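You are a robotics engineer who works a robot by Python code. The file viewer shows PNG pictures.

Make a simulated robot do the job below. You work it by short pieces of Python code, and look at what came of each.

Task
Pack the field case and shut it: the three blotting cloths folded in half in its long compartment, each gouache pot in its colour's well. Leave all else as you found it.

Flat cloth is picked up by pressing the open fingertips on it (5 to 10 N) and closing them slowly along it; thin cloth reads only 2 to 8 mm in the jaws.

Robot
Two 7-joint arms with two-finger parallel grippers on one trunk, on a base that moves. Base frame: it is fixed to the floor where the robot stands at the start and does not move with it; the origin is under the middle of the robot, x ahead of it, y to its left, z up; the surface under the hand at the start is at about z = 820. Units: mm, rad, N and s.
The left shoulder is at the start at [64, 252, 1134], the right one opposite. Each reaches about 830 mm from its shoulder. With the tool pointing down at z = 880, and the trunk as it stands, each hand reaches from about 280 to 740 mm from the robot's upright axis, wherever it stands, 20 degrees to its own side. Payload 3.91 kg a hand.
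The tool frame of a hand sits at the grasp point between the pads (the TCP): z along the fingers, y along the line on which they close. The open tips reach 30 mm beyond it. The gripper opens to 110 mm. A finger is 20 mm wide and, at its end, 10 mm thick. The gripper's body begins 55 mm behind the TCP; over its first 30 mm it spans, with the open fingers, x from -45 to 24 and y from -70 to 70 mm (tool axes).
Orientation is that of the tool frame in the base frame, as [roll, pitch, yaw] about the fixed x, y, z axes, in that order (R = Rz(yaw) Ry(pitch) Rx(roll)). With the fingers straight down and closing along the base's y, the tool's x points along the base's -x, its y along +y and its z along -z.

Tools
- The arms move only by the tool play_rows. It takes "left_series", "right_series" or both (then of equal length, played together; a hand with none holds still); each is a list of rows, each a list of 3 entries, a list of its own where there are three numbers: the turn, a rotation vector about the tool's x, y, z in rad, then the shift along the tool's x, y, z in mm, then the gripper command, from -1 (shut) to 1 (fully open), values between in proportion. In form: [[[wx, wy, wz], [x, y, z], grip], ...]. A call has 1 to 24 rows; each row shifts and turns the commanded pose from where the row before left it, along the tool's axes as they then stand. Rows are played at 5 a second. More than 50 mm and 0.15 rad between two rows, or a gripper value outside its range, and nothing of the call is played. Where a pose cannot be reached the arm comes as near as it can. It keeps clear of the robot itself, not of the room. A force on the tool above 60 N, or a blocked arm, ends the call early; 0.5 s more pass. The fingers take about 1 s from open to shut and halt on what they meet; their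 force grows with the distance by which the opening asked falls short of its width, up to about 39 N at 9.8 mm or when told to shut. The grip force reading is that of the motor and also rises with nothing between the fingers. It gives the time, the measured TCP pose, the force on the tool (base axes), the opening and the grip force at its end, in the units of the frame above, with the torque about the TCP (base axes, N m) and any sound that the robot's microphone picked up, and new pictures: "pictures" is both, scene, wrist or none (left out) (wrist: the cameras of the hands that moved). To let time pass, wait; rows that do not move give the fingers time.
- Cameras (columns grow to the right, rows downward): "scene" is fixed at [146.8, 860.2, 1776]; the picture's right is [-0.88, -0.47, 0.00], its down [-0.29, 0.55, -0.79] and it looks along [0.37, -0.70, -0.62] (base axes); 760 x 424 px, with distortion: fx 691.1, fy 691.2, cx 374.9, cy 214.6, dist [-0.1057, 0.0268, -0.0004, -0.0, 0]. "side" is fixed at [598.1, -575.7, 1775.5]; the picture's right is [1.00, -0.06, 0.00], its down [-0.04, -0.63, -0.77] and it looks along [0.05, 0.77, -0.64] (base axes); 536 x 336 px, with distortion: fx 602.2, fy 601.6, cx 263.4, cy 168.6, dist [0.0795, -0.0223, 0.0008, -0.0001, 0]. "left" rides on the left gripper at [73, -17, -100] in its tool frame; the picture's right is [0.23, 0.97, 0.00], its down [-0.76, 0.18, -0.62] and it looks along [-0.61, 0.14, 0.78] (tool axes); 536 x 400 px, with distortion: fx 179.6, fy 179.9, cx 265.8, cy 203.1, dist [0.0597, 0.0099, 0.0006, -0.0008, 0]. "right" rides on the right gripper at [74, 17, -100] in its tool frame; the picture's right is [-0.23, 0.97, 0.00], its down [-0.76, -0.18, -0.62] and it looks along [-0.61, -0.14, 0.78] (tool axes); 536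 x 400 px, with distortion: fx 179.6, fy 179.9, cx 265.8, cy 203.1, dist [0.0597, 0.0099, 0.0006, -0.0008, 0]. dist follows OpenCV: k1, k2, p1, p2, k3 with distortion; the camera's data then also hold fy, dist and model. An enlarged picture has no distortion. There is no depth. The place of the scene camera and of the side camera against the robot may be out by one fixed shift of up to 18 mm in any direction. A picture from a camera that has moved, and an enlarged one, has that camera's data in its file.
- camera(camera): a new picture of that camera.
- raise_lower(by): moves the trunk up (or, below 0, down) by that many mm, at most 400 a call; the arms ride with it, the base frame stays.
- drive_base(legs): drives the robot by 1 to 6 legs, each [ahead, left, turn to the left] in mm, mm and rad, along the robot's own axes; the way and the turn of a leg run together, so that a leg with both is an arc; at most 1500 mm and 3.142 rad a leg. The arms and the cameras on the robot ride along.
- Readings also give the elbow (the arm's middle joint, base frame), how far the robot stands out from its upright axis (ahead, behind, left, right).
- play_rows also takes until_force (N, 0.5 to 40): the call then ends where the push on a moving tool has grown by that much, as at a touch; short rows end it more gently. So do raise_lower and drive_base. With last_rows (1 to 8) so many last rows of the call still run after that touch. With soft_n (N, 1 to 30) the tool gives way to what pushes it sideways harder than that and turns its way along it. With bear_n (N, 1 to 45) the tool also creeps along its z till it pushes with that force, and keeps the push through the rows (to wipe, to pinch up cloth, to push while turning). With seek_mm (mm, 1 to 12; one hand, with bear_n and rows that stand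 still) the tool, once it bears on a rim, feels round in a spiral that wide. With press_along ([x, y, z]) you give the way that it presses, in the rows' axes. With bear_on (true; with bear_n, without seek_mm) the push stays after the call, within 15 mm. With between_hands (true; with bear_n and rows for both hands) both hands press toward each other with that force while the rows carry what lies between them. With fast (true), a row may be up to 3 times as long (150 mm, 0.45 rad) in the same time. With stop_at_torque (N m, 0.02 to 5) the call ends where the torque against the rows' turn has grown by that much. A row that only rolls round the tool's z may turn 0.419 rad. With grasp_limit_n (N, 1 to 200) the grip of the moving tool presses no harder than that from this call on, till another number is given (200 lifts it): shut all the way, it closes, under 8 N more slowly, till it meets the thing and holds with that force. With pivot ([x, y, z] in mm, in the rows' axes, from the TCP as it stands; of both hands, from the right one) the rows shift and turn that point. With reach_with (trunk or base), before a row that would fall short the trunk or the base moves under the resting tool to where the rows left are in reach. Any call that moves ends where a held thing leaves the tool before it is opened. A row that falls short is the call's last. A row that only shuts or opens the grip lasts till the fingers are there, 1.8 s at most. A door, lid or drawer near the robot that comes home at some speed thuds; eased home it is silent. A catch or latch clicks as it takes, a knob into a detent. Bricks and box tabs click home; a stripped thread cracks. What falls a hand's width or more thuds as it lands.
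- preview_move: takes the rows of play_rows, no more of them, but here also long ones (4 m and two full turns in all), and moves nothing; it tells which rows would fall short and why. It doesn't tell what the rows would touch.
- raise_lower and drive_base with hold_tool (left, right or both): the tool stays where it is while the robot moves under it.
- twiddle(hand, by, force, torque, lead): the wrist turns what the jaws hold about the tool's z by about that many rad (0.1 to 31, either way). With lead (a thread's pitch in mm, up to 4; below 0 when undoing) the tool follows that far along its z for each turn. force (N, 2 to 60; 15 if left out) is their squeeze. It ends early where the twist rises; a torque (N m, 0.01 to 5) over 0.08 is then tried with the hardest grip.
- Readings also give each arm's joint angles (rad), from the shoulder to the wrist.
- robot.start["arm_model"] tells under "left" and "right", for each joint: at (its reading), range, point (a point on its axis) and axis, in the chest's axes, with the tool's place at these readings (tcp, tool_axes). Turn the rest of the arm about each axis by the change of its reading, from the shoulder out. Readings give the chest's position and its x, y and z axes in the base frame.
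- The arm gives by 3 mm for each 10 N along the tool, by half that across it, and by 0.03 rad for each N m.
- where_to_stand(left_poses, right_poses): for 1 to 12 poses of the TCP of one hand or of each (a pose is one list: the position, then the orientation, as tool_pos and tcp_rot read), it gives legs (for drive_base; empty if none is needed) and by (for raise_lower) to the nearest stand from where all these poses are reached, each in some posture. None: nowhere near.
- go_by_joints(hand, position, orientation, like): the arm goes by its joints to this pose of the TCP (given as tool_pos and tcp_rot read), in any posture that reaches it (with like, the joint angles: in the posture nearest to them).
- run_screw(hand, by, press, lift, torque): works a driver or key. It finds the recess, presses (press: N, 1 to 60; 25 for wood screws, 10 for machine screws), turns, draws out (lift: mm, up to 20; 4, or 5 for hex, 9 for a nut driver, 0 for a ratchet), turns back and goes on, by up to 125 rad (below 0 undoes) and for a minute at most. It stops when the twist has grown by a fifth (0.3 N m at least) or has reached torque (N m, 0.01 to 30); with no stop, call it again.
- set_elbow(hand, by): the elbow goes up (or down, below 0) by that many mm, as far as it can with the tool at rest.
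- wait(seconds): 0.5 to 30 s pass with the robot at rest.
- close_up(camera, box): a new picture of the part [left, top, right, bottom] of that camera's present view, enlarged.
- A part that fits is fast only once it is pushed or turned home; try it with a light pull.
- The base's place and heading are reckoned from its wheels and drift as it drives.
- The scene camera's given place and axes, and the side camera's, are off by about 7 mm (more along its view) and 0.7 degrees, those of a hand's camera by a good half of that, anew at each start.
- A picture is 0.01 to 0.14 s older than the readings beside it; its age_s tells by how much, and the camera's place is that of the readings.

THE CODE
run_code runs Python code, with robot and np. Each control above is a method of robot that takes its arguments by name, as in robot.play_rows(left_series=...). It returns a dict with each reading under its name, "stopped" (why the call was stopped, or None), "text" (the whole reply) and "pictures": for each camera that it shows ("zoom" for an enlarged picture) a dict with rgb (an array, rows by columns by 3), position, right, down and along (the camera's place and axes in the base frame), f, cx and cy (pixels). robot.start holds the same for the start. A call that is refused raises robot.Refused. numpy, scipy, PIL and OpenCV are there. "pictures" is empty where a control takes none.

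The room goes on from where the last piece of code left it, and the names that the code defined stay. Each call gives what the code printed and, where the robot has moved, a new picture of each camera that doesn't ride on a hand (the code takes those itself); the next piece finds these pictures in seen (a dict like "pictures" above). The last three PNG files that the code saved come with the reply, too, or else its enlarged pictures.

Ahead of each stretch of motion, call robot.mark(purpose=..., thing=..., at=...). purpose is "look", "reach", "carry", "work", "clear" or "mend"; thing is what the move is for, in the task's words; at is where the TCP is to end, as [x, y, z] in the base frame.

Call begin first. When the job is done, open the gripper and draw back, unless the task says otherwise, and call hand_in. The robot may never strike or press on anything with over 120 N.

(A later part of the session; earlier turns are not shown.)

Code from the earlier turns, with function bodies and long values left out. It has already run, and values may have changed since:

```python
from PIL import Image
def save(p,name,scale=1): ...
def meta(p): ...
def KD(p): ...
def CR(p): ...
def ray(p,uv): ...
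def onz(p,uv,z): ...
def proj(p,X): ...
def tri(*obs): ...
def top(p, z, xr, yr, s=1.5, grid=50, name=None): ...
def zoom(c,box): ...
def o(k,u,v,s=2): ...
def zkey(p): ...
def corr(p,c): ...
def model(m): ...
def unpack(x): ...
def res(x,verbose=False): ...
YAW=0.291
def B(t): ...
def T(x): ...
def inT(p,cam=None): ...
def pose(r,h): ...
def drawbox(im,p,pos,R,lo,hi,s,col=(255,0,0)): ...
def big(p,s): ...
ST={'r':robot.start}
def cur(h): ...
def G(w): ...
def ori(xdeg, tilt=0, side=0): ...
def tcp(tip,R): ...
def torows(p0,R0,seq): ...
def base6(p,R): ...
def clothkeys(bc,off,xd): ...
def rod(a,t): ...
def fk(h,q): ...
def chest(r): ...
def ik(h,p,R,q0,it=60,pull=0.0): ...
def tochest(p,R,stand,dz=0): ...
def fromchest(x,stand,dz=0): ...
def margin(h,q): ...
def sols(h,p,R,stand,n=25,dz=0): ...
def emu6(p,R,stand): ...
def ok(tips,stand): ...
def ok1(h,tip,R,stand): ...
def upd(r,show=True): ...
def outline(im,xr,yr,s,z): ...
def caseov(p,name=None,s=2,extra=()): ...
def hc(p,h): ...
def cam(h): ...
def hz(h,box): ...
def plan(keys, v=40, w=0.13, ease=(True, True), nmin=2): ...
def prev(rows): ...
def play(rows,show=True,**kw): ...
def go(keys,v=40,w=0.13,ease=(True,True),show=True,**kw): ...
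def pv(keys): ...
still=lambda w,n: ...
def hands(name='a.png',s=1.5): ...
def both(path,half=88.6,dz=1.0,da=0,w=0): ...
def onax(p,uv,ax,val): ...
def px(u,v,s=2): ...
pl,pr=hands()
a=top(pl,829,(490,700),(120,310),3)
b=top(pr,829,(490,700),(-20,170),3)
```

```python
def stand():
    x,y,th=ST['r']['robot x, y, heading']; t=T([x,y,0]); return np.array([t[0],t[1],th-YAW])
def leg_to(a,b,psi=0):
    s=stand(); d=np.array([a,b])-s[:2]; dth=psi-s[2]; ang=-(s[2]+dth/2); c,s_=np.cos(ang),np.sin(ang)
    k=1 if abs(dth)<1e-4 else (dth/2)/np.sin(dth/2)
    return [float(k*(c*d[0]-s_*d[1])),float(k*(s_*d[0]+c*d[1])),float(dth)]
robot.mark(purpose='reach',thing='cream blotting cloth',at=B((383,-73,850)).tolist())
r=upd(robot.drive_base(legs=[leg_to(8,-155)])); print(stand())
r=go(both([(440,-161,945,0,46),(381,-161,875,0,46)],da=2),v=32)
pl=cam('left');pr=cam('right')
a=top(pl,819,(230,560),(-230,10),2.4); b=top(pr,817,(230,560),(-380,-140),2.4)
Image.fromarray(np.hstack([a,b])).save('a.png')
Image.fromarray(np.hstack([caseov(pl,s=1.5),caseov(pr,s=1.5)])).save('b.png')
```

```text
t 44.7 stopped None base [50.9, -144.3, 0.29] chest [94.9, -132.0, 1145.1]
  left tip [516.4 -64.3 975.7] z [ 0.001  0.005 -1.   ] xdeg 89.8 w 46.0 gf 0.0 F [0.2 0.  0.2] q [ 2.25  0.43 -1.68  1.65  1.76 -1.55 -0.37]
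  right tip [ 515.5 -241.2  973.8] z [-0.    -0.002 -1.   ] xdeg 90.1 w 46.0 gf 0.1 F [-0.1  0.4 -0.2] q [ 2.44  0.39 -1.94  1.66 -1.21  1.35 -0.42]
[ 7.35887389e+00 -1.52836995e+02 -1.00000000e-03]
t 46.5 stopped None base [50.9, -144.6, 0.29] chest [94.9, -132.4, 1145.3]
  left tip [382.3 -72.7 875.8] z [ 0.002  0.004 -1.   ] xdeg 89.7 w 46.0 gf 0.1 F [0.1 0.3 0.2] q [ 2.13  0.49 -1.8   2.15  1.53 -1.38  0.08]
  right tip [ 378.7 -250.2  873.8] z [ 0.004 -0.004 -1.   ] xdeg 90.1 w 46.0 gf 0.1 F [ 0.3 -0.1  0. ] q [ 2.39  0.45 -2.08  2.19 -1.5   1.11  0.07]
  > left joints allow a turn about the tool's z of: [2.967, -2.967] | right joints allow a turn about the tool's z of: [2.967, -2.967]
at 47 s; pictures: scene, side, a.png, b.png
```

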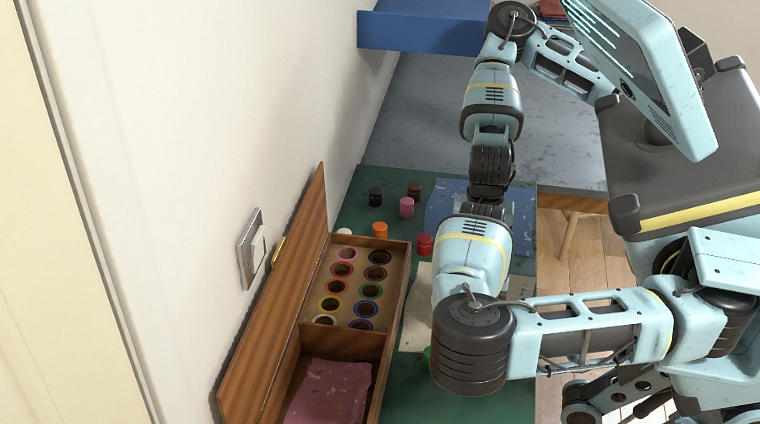

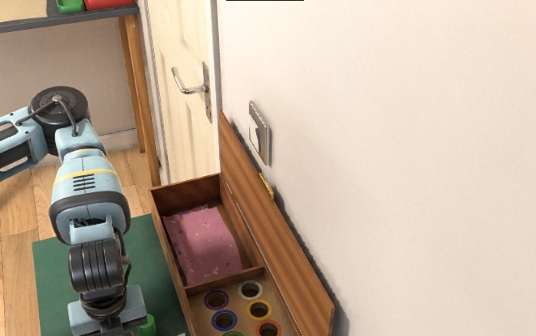

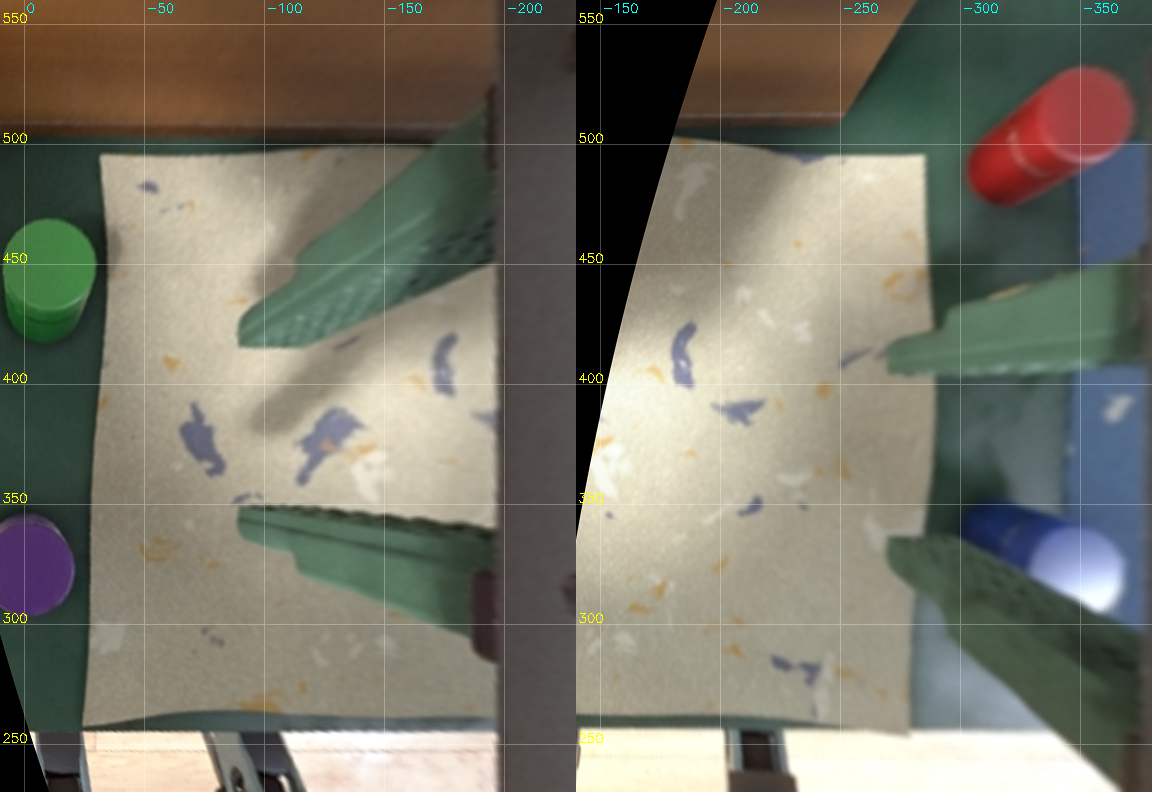

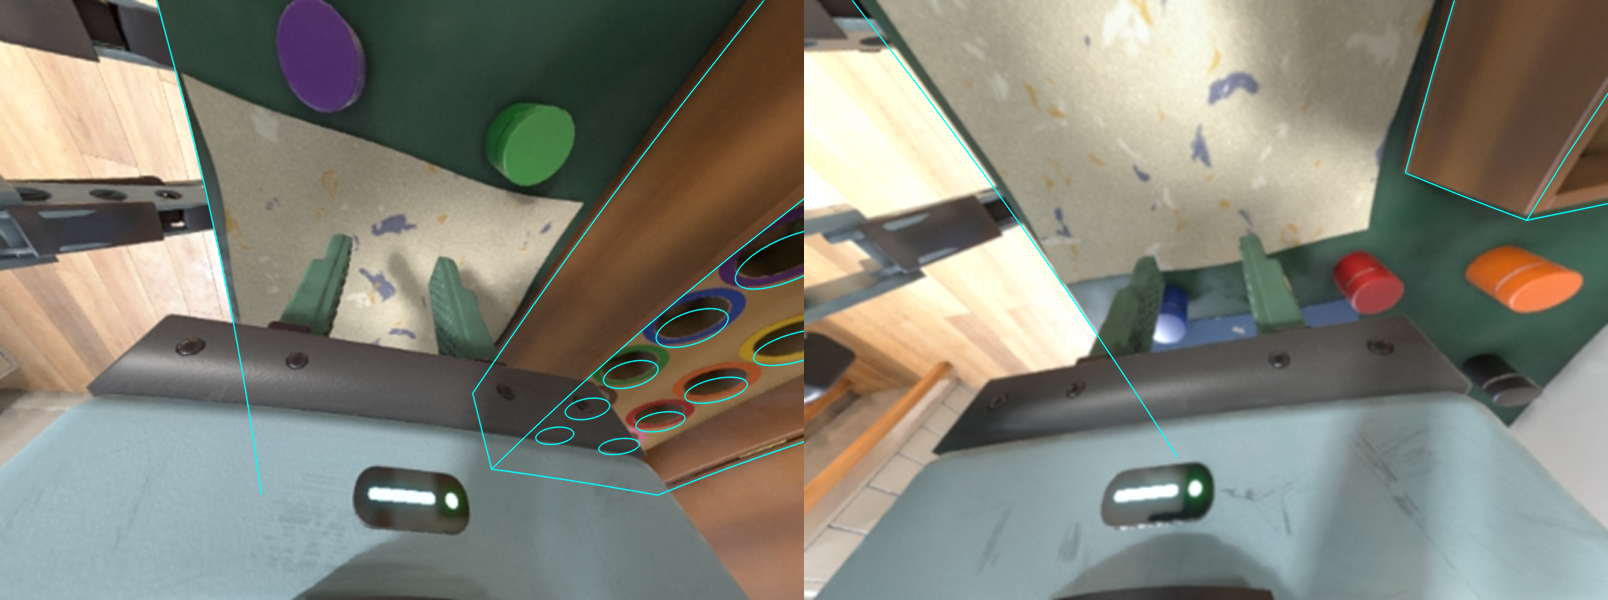

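```python
R=ori(90)
r=go({'left':[((382.5,-71,824),R,46)],'right':[((378,-248,822),R,46)]},v=22,show=False)
robot.mark(purpose='work',thing='cream blotting cloth',at=B((382,-71,850)).tolist())
r=play({'left':still(46,5),'right':still(46,5)},bear_n=8)
def cop(r):
    for h in('left','right'):
        F_=T(r[h+'_ft_force']);M_=T(r[h+'_moment'])*1000; print(h,'F',np.round(F_,1),'M',np.round(M_),'cop a',round(-(M_[1]+30*F_[0])/F_[2],1),'cop b',round((M_[0]-30*F_[1])/F_[2],1))
cop(r); print(r['text'])
```

```text
t 49.5 stopped None base [50.9, -144.6, 0.29] chest [93.9, -132.6, 1145.9]
  left tip [383.3 -70.5 820. ] z [ 0.004 -0.002 -1.   ] xdeg 90.2 w 46.0 gf 0.0 F [-0.2  0.9  7.9] q [ 2.02  0.48 -1.87  2.11  1.39 -1.31  0.09]
  right tip [ 378.  -247.5  818.1] z [-0.004  0.003 -1.   ] xdeg 90.2 w 46.0 gf 0.0 F [ 0.9 -1.2  9.1] q [ 2.28  0.4  -2.16  2.14 -1.64  1.03  0.11]
  > left joints allow a turn about the tool's z of: [3.142, -2.967] | right joints allow a turn about the tool's z of: [2.967, -3.142]
left F [-0.2  0.9  7.9] M [ 61. -39. -10.] cop a 5.9 cop b 4.3
right F [ 0.9 -1.2  9.1] M [-117.  202.   10.] cop a -25.1 cop b -8.9
time: 49.5
left_tool_pos: [387.3, 42.5, 850.0]
left_tcp_rot: [3.138, 0.002, 1.866]
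left_ft_force: [-0.5, 0.8, 7.9]
left_mean force: [-0.46, 0.69, 5.33]
left_moment: [0.07, -0.02, -0.01]
left_width: 46.0
left_gripper_force: 0.0
left_joint angles: [2.025, 0.482, -1.874, 2.112, 1.393, -1.311, 0.089]
left_elbow: [297.1, 326.0, 1123.0]
right_tool_pos: [433.3, -128.7, 848.1]
right_tcp_rot: [-3.138, -0.003, 1.866]
right_ft_force: [1.2, -0.9, 9.1]
right_mean force: [0.87, -0.5, 5.87]
right_moment: [-0.17, 0.16, 0.01]
right_width: 46.0
right_gripper_force: 0.0
right_joint angles: [2.279, 0.401, -2.162, 2.14, -1.641, 1.033, 0.113]
right_elbow: [513.0, -381.9, 1196.0]
left joints allow a turn about the tool's z of: [3.142, -2.967]
right joints allow a turn about the tool's z of: [2.967, -3.142]
trunk travel left (down, up): [-399.0, 115.0]
robot x, y, heading: [50.9, -144.6, 0.29]
stands out: [440.0, 290.0, 450.0, 430.0]
chest position: [93.9, -132.6, 1145.9]
chest axes: [[0.8554, 0.2566, -0.4499], [-0.2873, 0.9578, 0.0], [0.4309, 0.1292, 0.8931]]
at 50 s; pictures: scene, side
```

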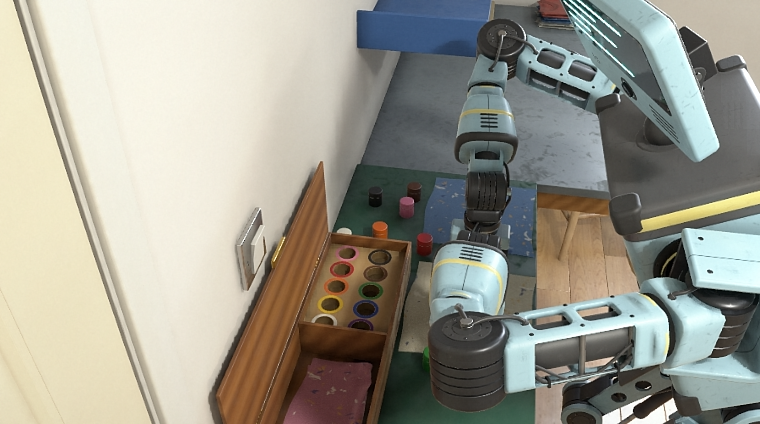

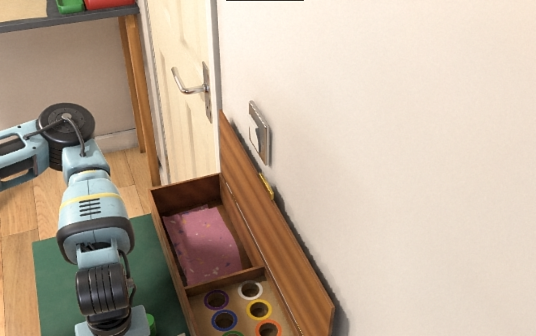

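```python
rr=[[[0.010,-0.003,0],[0,0.3,0],G(46)]]+still(46,2); rl=[[[-0.0015,0.001,0],[0,0,0],G(46)]]+still(46,2)
r=play({'left':rl,'right':rr},bear_n=8); cop(r)
```

```text
t 50.3 stopped None base [50.9, -144.6, 0.29] chest [93.9, -132.6, 1145.9]
  left tip [383.3 -70.5 820. ] z [ 0.004 -0.002 -1.   ] xdeg 90.2 w 46.0 gf 0.0 F [-0.5  1.3  8. ] q [ 2.02  0.48 -1.87  2.11  1.39 -1.31  0.09]
  right tip [ 378.2 -247.4  818.1] z [-0.009  0.    -1.   ] xdeg 89.8 w 46.0 gf 0.0 F [-0.1 -1.2  8. ] q [ 2.28  0.4  -2.16  2.13 -1.63  1.04  0.12]
  > left joints allow a turn about the tool's z of: [3.142, -2.967] | right joints allow a turn about the tool's z of: [2.967, -2.967]
left F [-0.5  1.3  8. ] M [ 49. -46.   0.] cop a 7.8 cop b 1.2
right F [-0.1 -1.2  8. ] M [-97. -44.  40.] cop a 5.7 cop b -7.5
at 50 s; pictures: scene, side
```

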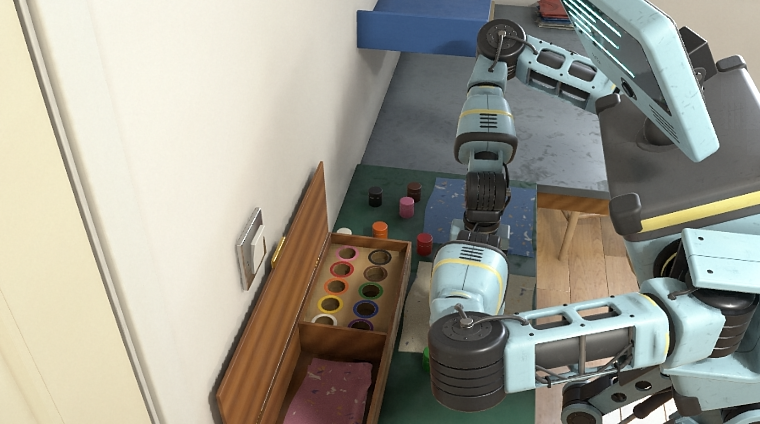

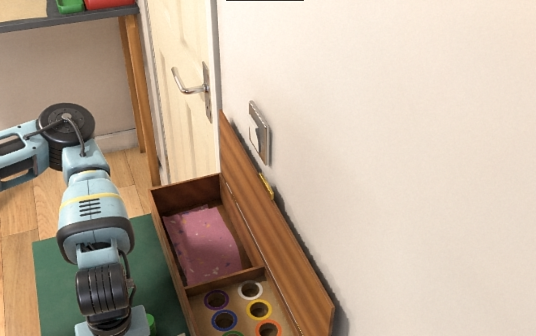

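```python
pl0=cam('left');pr0=cam('right')
cl=[[[0,0,0],[0,0,0.05],G(w)] for w in (41,36,31,26,21,16,0,0)]
r=play({'left':cl,'right':cl},bear_n=8)
pl=cam('left');pr=cam('right')
Image.fromarray(np.hstack([top(pl0,817,(240,520),(-130,-10),2.6,10*5),top(pl,817,(240,520),(-130,-10),2.6),top(pr0,816,(240,520),(-310,-190),2.6),top(pr,816,(240,520),(-310,-190),2.6)])).save('a.png')
```

```text
t 54.2 stopped None base [50.9, -144.6, 0.29] chest [93.8, -132.7, 1145.9]
  left tip [381.8 -71.4 820.2] z [-0.006 -0.007 -1.   ] xdeg 90.2 w 2.1 gf 39.3 F [-3.3 -1.   6.2] q [ 2.02  0.48 -1.87  2.11  1.4  -1.31  0.08]
  right tip [ 379.3 -246.9  818. ] z [-0.007  0.007 -1.   ] xdeg 89.8 w 2.1 gf 39.6 F [ 1.6  1.3 10.2] q [ 2.28  0.4  -2.16  2.13 -1.64  1.03  0.11]
  > left joints allow a turn about the tool's z of: [3.142, -2.967] | right joints allow a turn about the tool's z of: [2.967, -2.967]
at 54 s; pictures: scene, side, a.png
```

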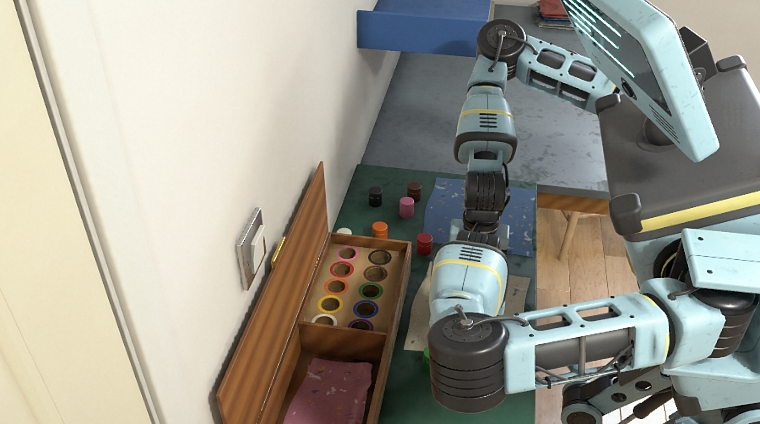

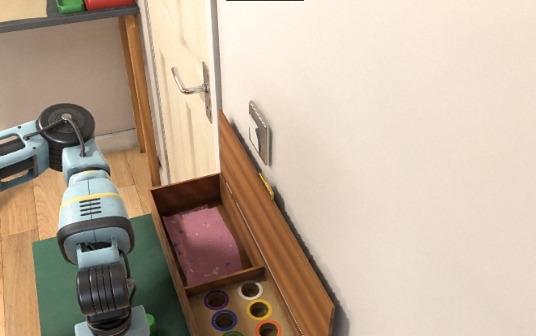

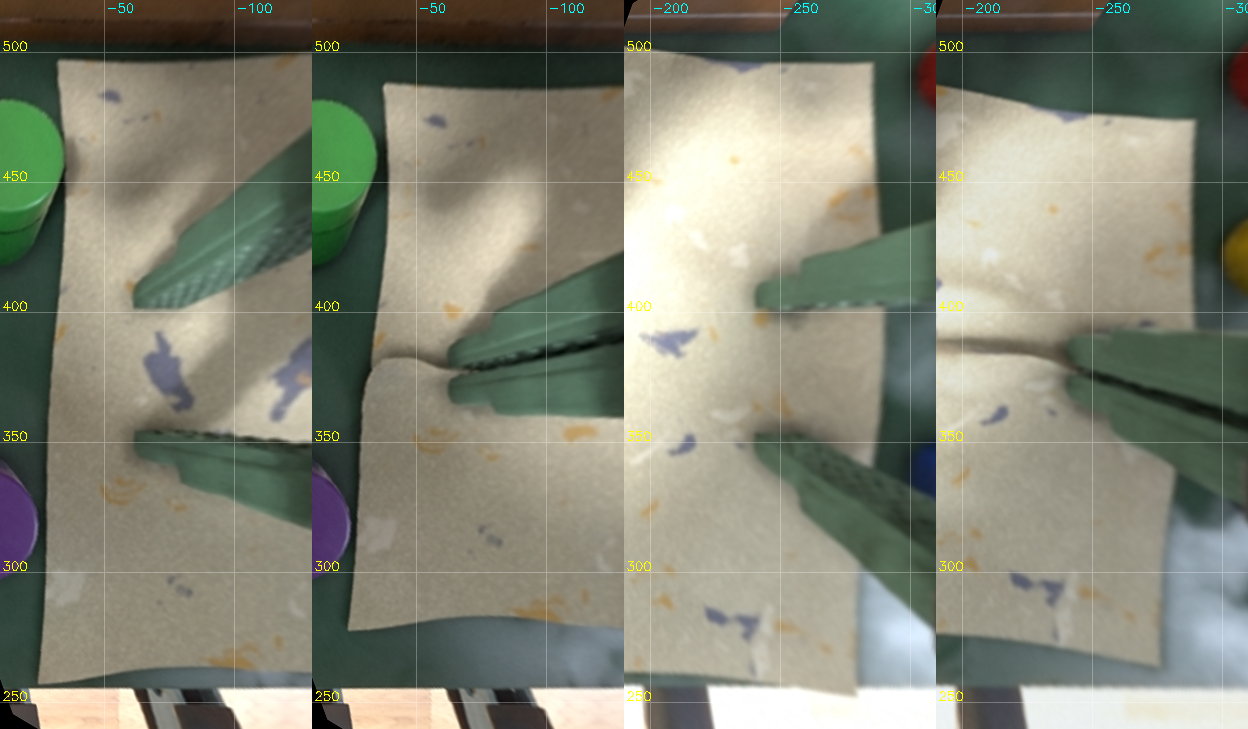

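```python
robot.mark(purpose='carry',thing='cream blotting cloth',at=B((554,230,875)).tolist())
r=go(both([(380.5,-161,860,0),(381,-162,930,0),(405,-160,988,5),(450,-155,1020,13)],half=88,da=0.8),v=26)
pl,pr=hands()
if r['left_width']<6 and r['right_width']<6 and min(r['left_gripper_force'],r['right_gripper_force'])>20:
    save(zoom('scene',[330,200,570,400]),'b.png',1.5)
```

```text
t 57.1 stopped None base [50.9, -144.6, 0.29] chest [94.5, -132.7, 1146.3]
  left tip [ 451.3  -67.4 1018.2] z [ 0.229  0.009 -0.973] xdeg 90.1 w 2.1 gf 38.9 F [ 0.   0.  -0.1] q [ 2.37  0.52 -1.62  2.06  1.64 -1.54 -0.04]
  right tip [ 449.4 -242.5 1015.3] z [ 0.22  -0.008 -0.976] xdeg 90.2 w 2.1 gf 39.0 F [-0.2 -0.3 -0.8] q [ 2.63  0.48 -1.92  2.06 -1.35  1.28 -0.08]
  > left joints allow a turn about the tool's z of: [2.967, -2.967] | right joints allow a turn about the tool's z of: [3.142, -2.967]
at 59 s; pictures: scene, side, a.png, b.png
```

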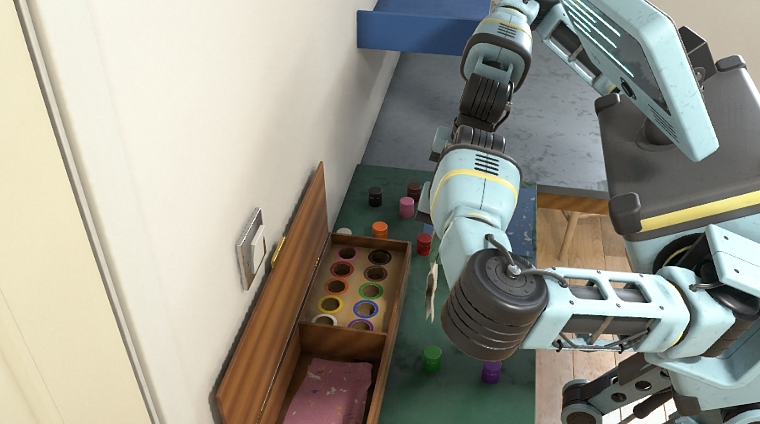

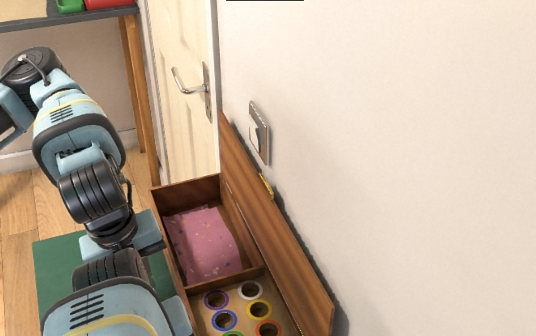

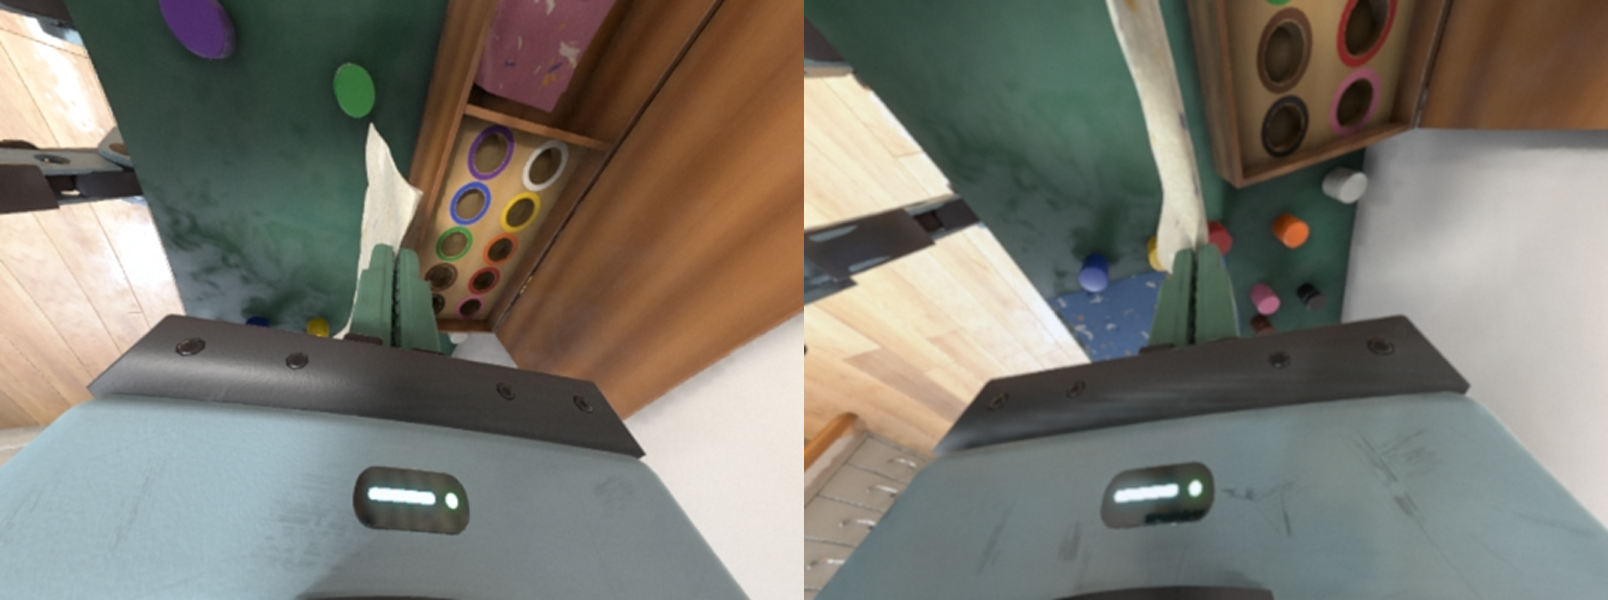

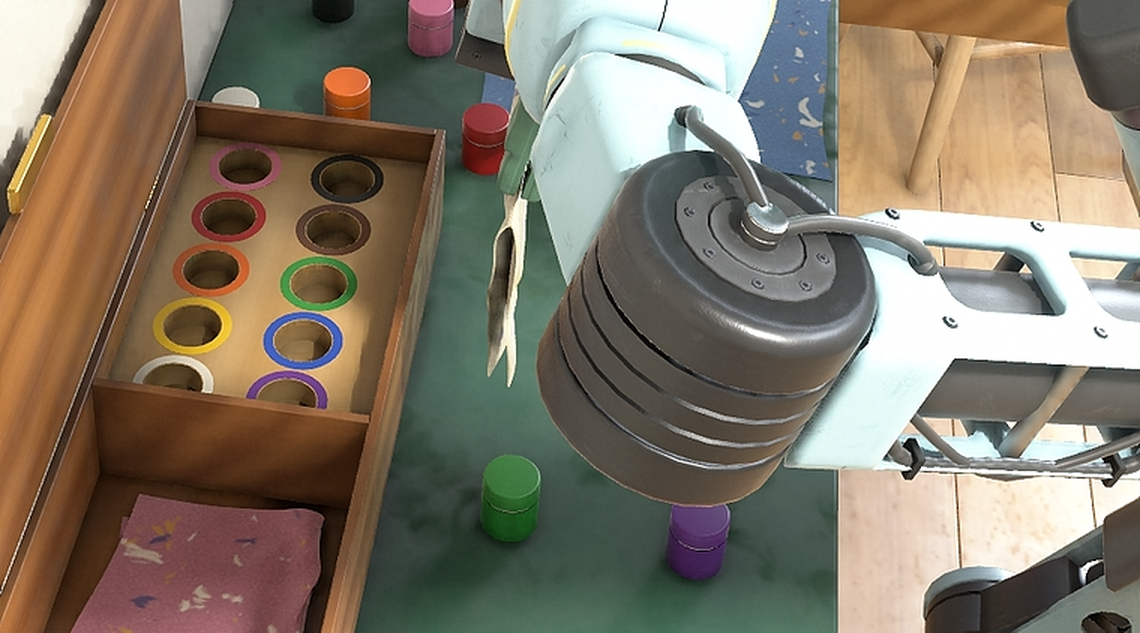

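```python
r=upd(robot.drive_base(legs=[leg_to(8,143)])); print(stand())
pl=cam('left');pr=cam('right')
Image.fromarray(np.hstack([caseov(pl,s=1.5),caseov(pr,s=1.5)])).save('b.png')
Image.fromarray(np.hstack([top(pl,897,(480,700),(120,320),2.6),top(pr,897,(480,700),(-100,100),2.6)])).save('a.png')
```

```text
t 61.6 stopped None base [-32.6, 135.0, 0.291] chest [11.0, 145.0, 1146.4]
  left tip [ 450.4  222.9 1017. ] z [ 0.227  0.007 -0.974] xdeg 90.1 w 2.1 gf 39.2 F [-0.  -0.1 -0.1] q [ 2.36  0.52 -1.62  2.06  1.64 -1.54 -0.04]
  right tip [ 449.    47.2 1015.1] z [ 0.218 -0.009 -0.976] xdeg 90.3 w 2.1 gf 39.3 F [ 0.1  0.3 -0.6] q [ 2.63  0.48 -1.92  2.06 -1.35  1.28 -0.08]
[  7.50348131 138.67753159   0.        ]
at 62 s; pictures: scene, side, b.png, a.png
```

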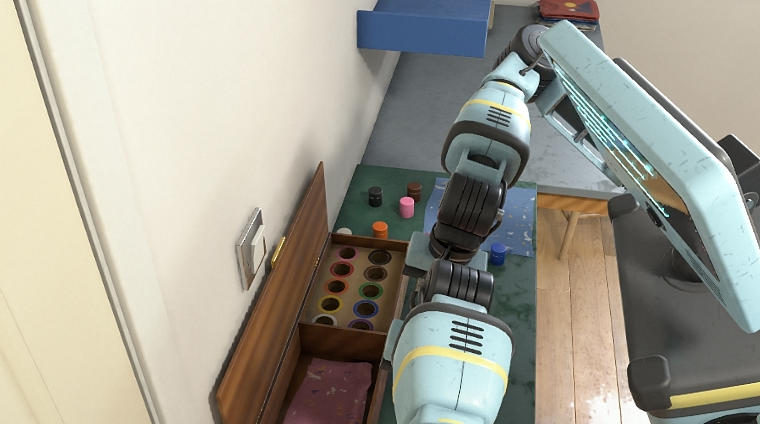

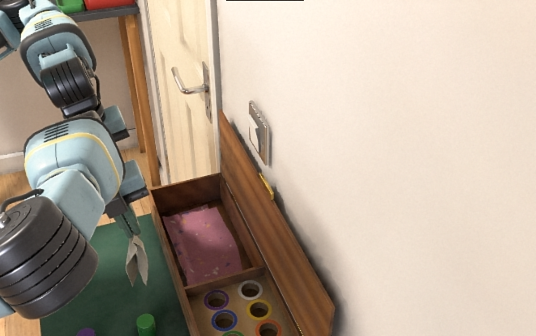

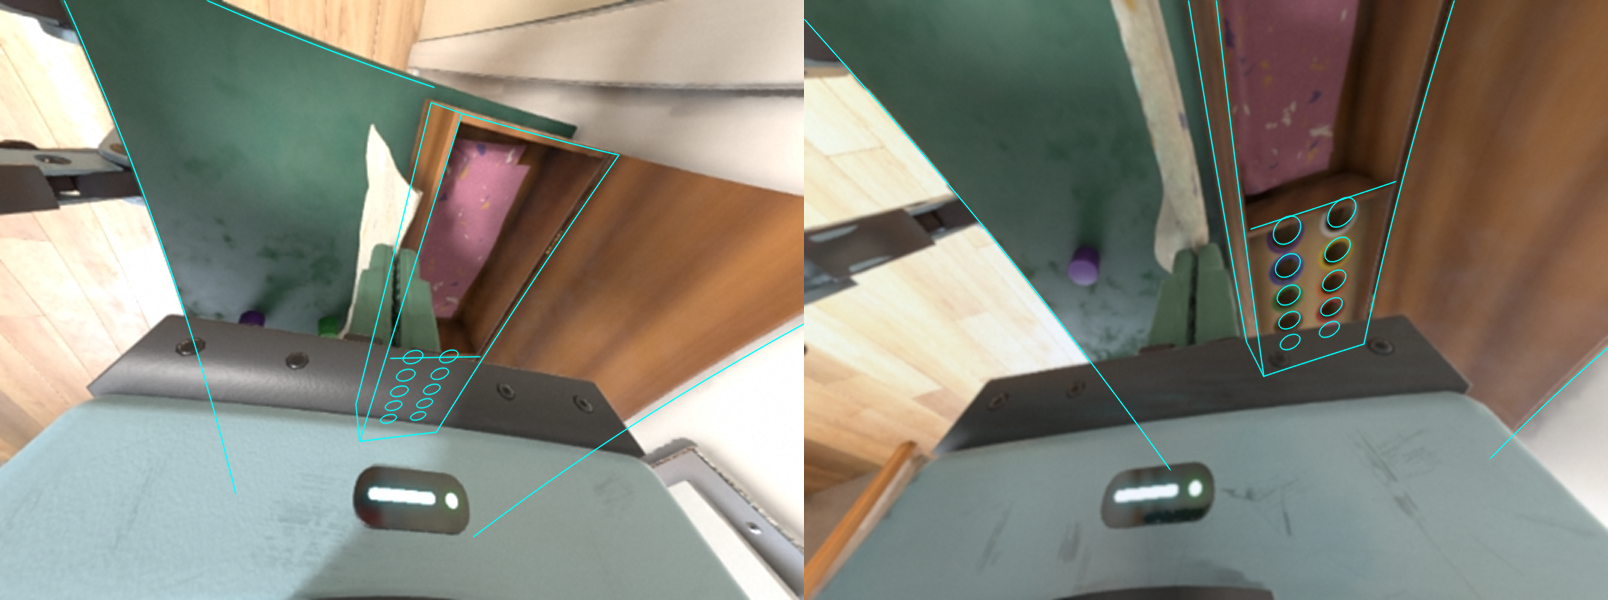

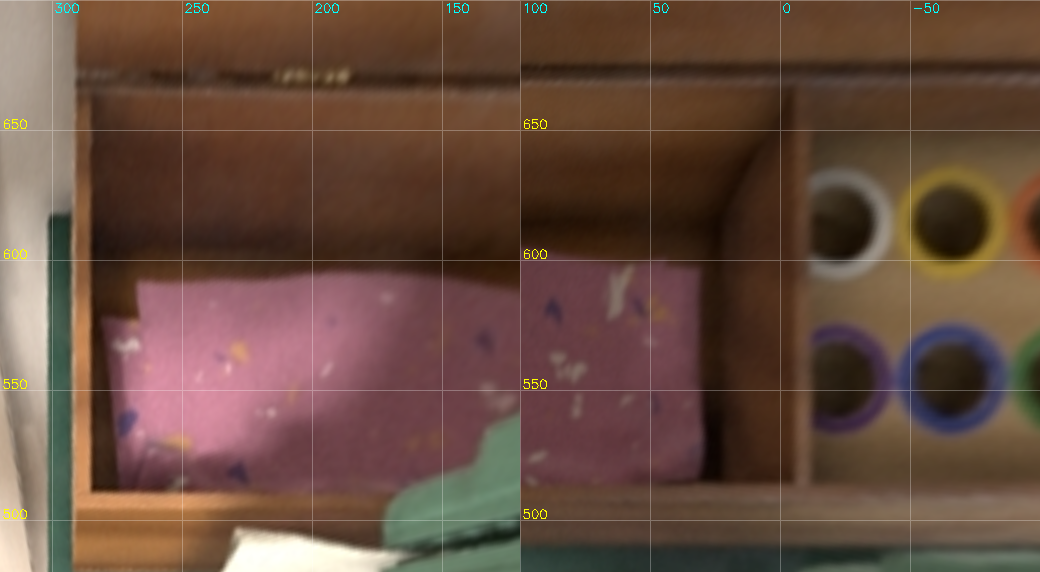

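```python
r=go(both([(525,140,1025,22),(598,140.5,1016,30),(638,140.5,986,34),(657,140.5,944,35)],half=88,da=0.5),v=24,show=False)
r=go(both([(644,140.5,931,33),(620,140.5,918,27),(592,140.5,898,19),(570,140.5,876,10),(554,140.5,852,3)],half=88,da=0.5),v=15)
pl,pr=hands()
a=top(pl,833,(500,700),(150,310),3.2); b=top(pr,833,(500,700),(-20,170),3.2)
Image.fromarray(np.hstack([a,b])).save('b.png')
```

```text
t 68.0 stopped None base [-32.5, 134.7, 0.291] chest [11.4, 144.3, 1145.9]
  left tip [554.9 228.5 853.2] z [ 0.051  0.002 -0.999] xdeg 90.0 w 2.1 gf 38.4 F [0.2 0.2 0.3] q [ 2.04  0.39 -1.77  1.53  1.53 -1.36 -0.43]
  right tip [554.1  52.4 851.1] z [ 0.055 -0.002 -0.999] xdeg 90.1 w 2.1 gf 38.7 F [-0.1  0.   0.1] q [ 2.22  0.31 -2.04  1.52 -1.41  1.15 -0.43]
  > left joints allow a turn about the tool's z of: [2.443, -3.491] | right joints allow a turn about the tool's z of: [3.665, -2.443]
at 68 s; pictures: scene, side, a.png, b.png
```

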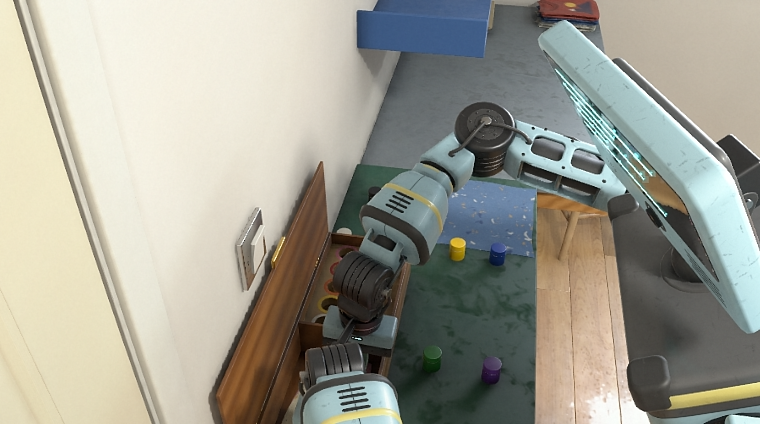

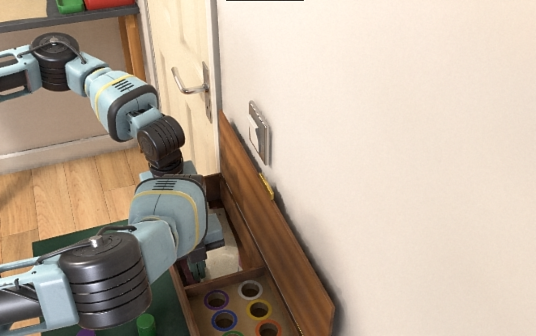

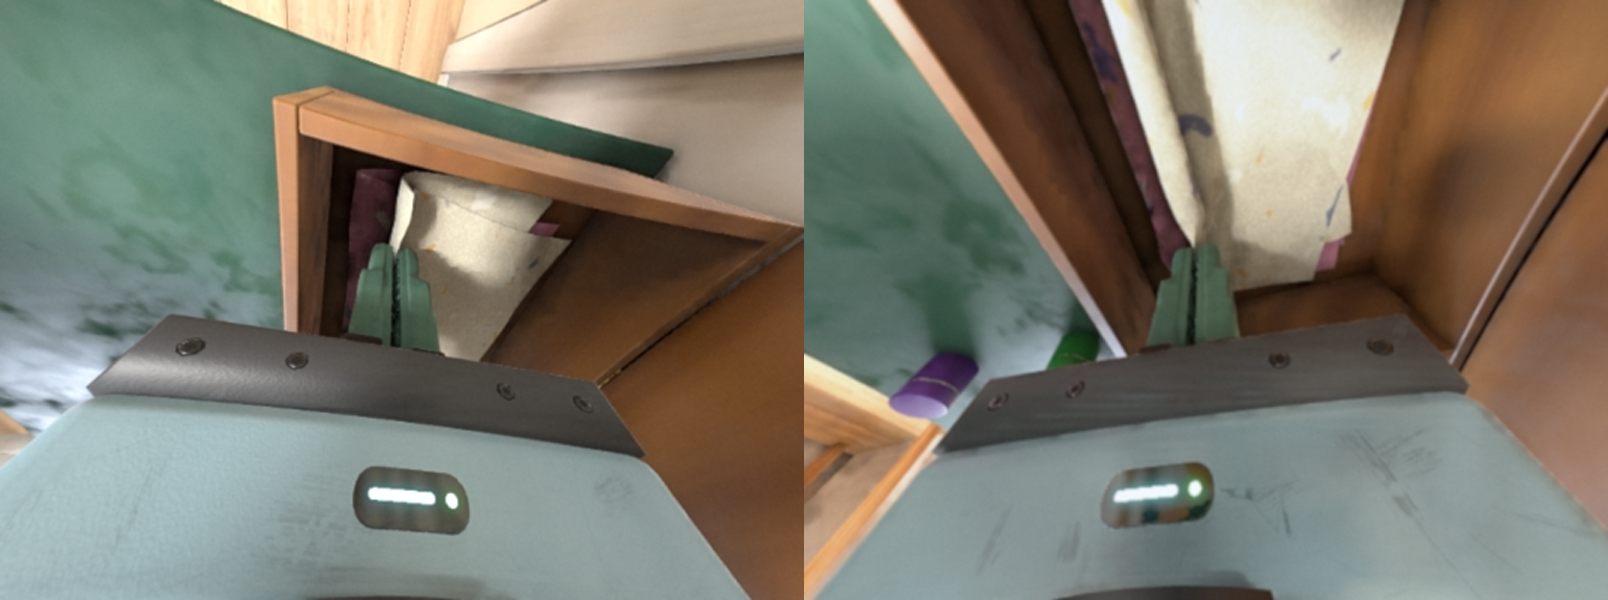

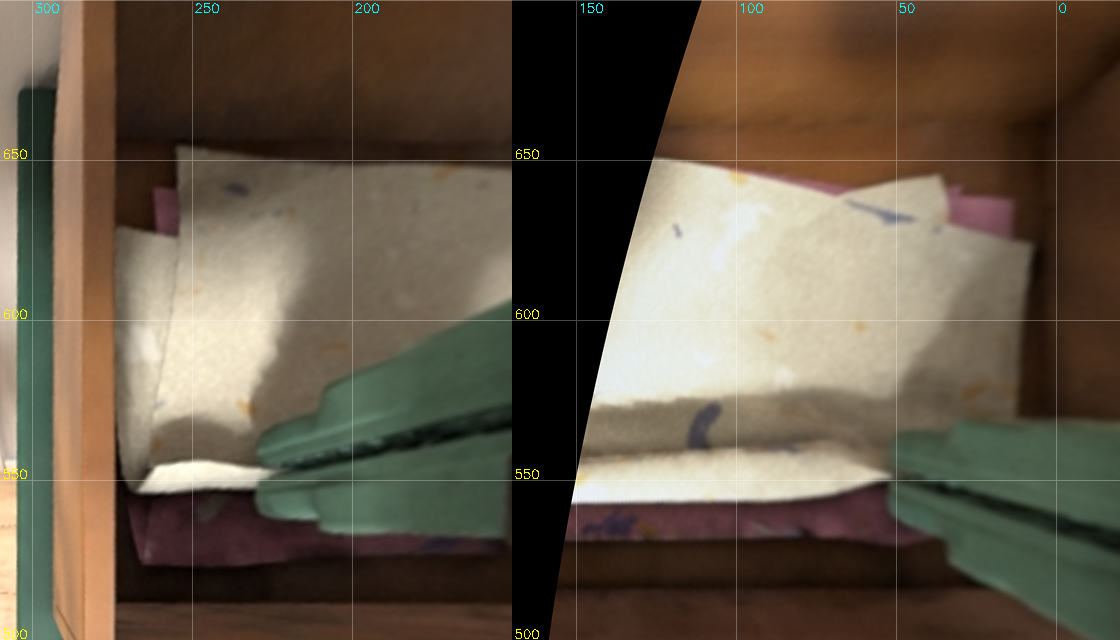

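```python
back=[(570,140.5,878,10),(594,140.5,905,18),(612,140.5,950,24),(585,141,1010,22),(520,143,1024,12),(484,147,990,4),(478,150,935,0)]
layT=[(466,150,922,0),(443,150,908,0),(416,150,887,0),(394,150,862,0),(379,150,834,0)]
rest=[(379,150,880,0),(460,150,860,0),(462,150,819,0),(440,150,880,0),(370,150,915,0),(305,150,880,0),(272,150,832,0),(272,150,870,0)]
print(pv(both(back+layT+rest,half=88)))
print(pv(both(back+layT+rest,half=105)))
```

```text
every row is in reach
left hand would fall short: row 20 (row 20: joint 4 at its end (1 is at the shoulder); short by 37.0 mm and 0.0 rad; the last pose is in reach with the trunk moved by 50.0 mm; with reach_with the robot looks for a place from which the rows are in reach)
at 68 s; pictures: scene, side
```

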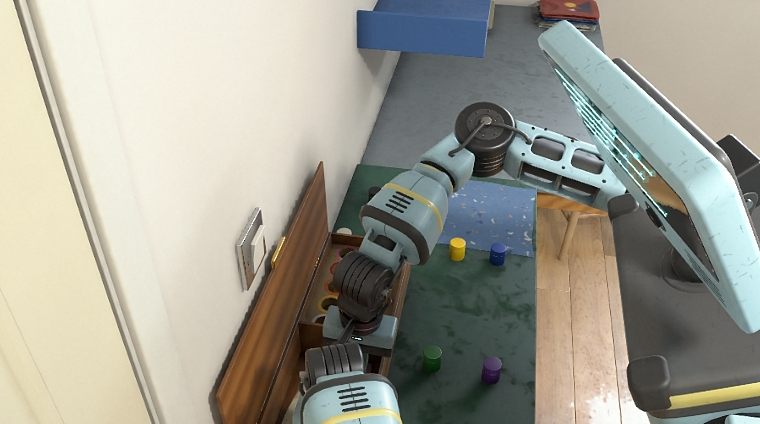

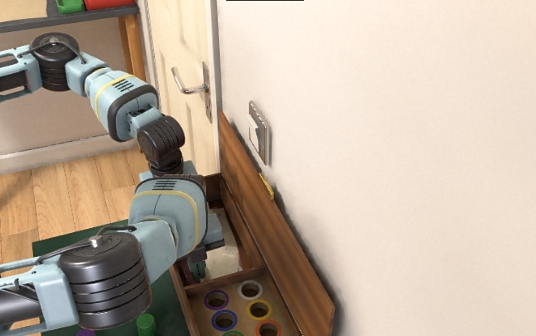

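```python
robot.mark(purpose='mend',thing='cream blotting cloth',at=B((394,246,864)).tolist())
back=[(570,140.5,880,9),(594,140.5,910,16),(606,140.5,955,20),(585,142,1016,20),(520,150,1028,12),(484,156,995,4),(490,158,934,0)]
r=go(both(back,half=88,da=0.5),v=26,show=False)
r=go(both([(480,158,921,0),(458,158,907,0),(431,158,886,0),(409,158,862,0),(394,158,834,0)],half=88,da=0.5),v=16)
pl,pr=hands()
a=top(pl,821,(330,540),(150,320),3.2); b=top(pr,819,(330,540),(-20,190),3.2)
Image.fromarray(np.hstack([a,b])).save('b.png'); save(zoom('side',[110,130,330,320]),'c.png',2)
```

```text
t 74.9 stopped None base [-32.5, 134.7, 0.291] chest [11.0, 144.1, 1147.3]
  left tip [394.2 245.8 834.6] z [-0.006  0.005 -1.   ] xdeg 89.9 w 2.1 gf 39.2 F [ 0.2 -0.2  0.2] q [ 2.02  0.57 -1.83  2.12  1.42 -1.35 -0.01]
  right tip [392.9  70.2 832.9] z [-0.002 -0.004 -1.   ] xdeg 90.1 w 2.1 gf 39.2 F [-0.   0.2  0.5] q [ 2.28  0.33 -2.1   2.05 -1.56  1.07  0.09]
  > left joints allow a turn about the tool's z of: [2.967, -2.967] | right joints allow a turn about the tool's z of: [3.142, -2.967]
at 75 s; pictures: scene, side, a.png, b.png, c.png
```

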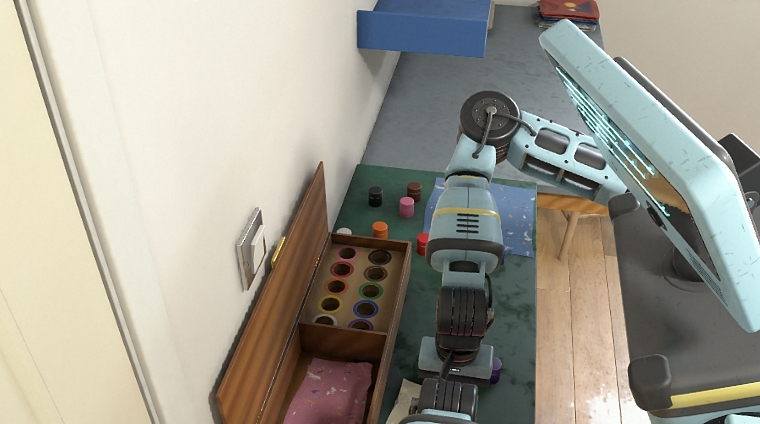

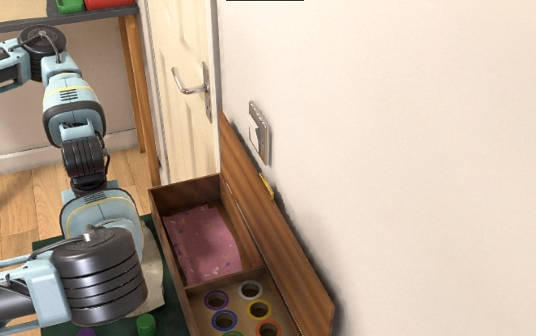

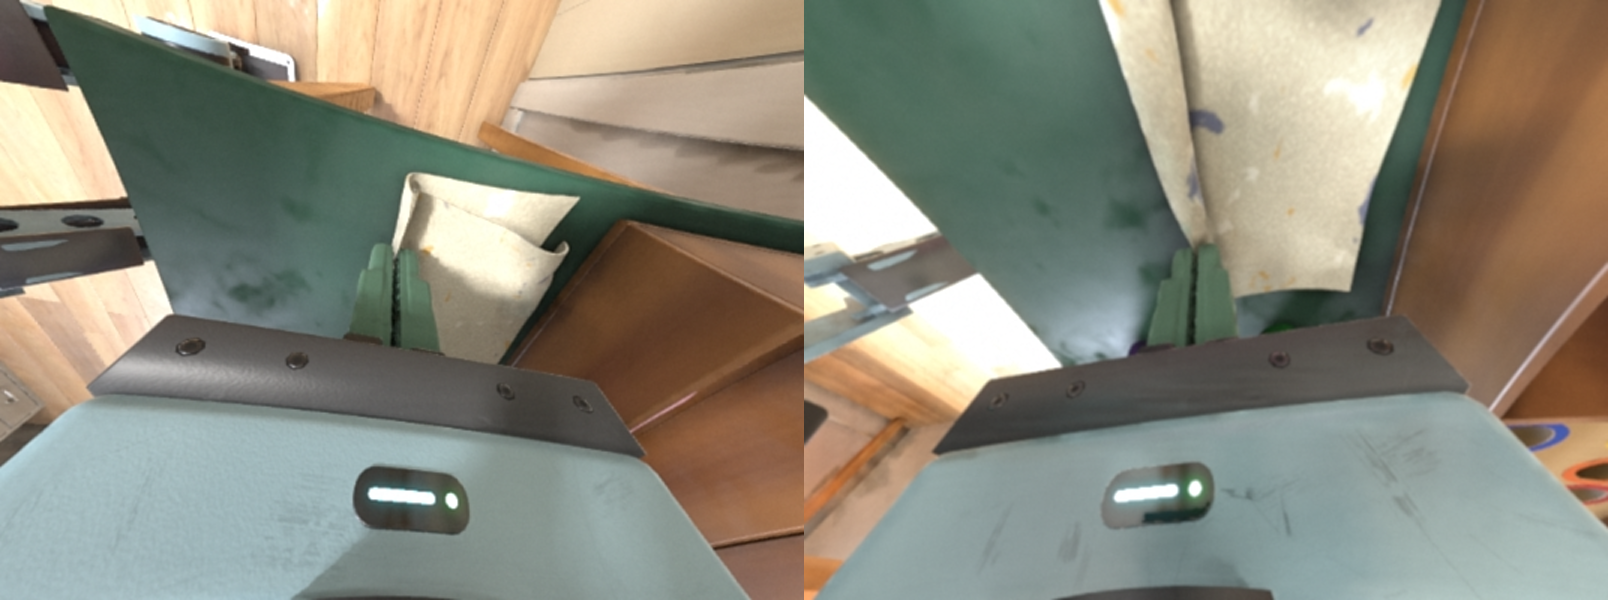

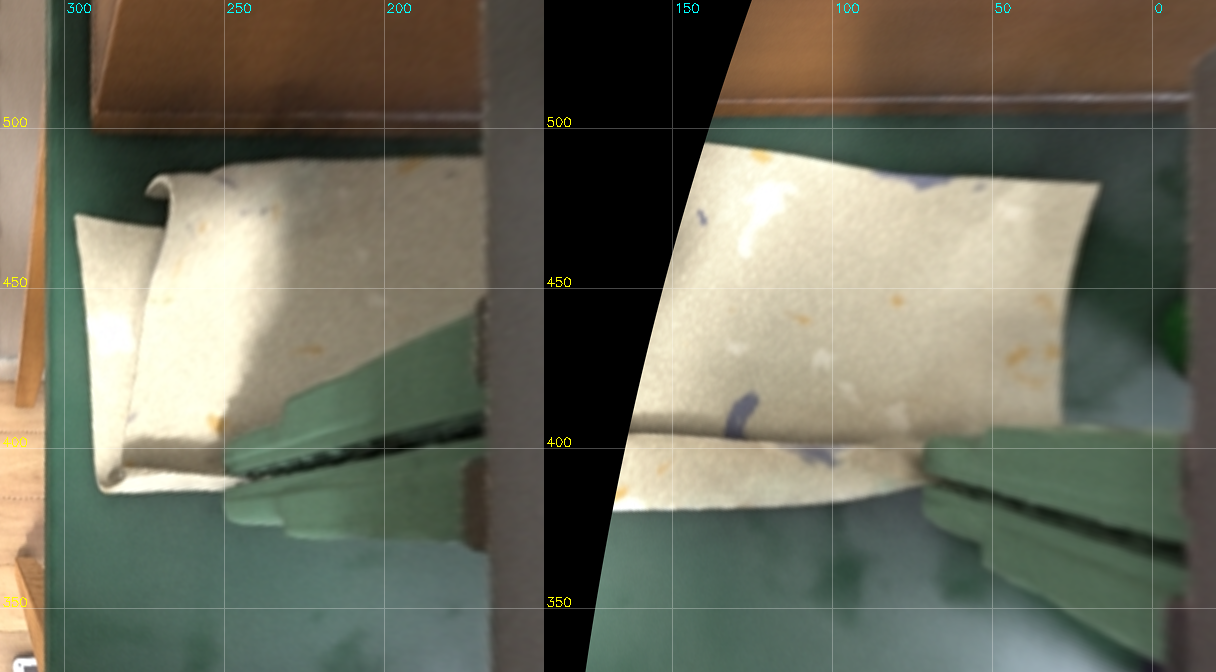

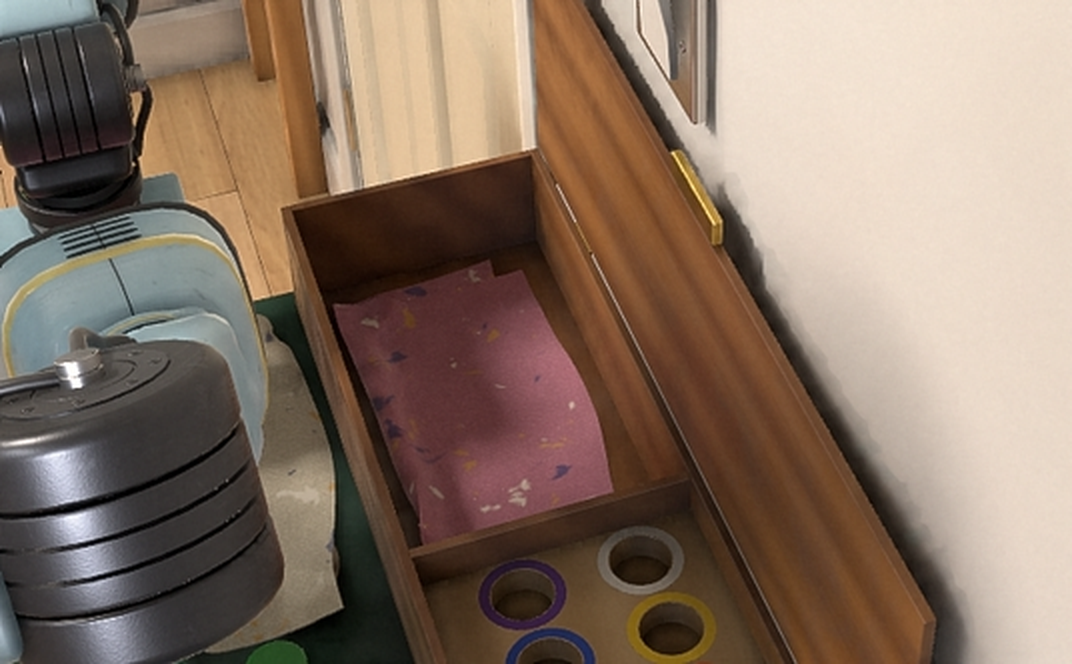

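```python
r=go(both([(378,158,831,0)],half=88,da=0.5),v=8,show=False)
r=play({h:still(20,1) for h in('left','right')},show=False)
R=ori(90)
r=go({'left':[((376,246,860),R,28),((410,250,885),R,30),((445,250,875),R,30)],'right':[((376,70,860),R,28),((410,55,885),R,30),((440,45,875),R,30)]},v=25)
pl,pr=hands()
a=top(pl,820,(330,540),(150,320),3.2); b=top(pr,818,(330,540),(-20,190),3.2)
Image.fromarray(np.hstack([a,b])).save('b.png'); save(zoom('side',[50,190,250,336]),'c.png',2)
```

```text
t 78.1 stopped None base [-32.5, 134.7, 0.291] chest [11.1, 144.2, 1146.9]
  left tip [445.6 249.8 874.6] z [-0.004  0.003 -1.   ] xdeg 90.0 w 31.0 gf 0.1 F [ 0.2 -0.1  0.2] q [ 2.09  0.57 -1.76  1.97  1.55 -1.41 -0.17]
  right tip [440.   45.1 874.9] z [-0.001 -0.002 -1.   ] xdeg 90.1 w 31.0 gf 0.1 F [-0.5  0.2  0.1] q [ 2.34  0.42 -2.06  1.96 -1.43  1.14 -0.13]
  > left joints allow a turn about the tool's z of: [2.793, -3.142] | right joints allow a turn about the tool's z of: [3.316, -2.793]
at 78 s; pictures: scene, side, a.png, b.png, c.png
```

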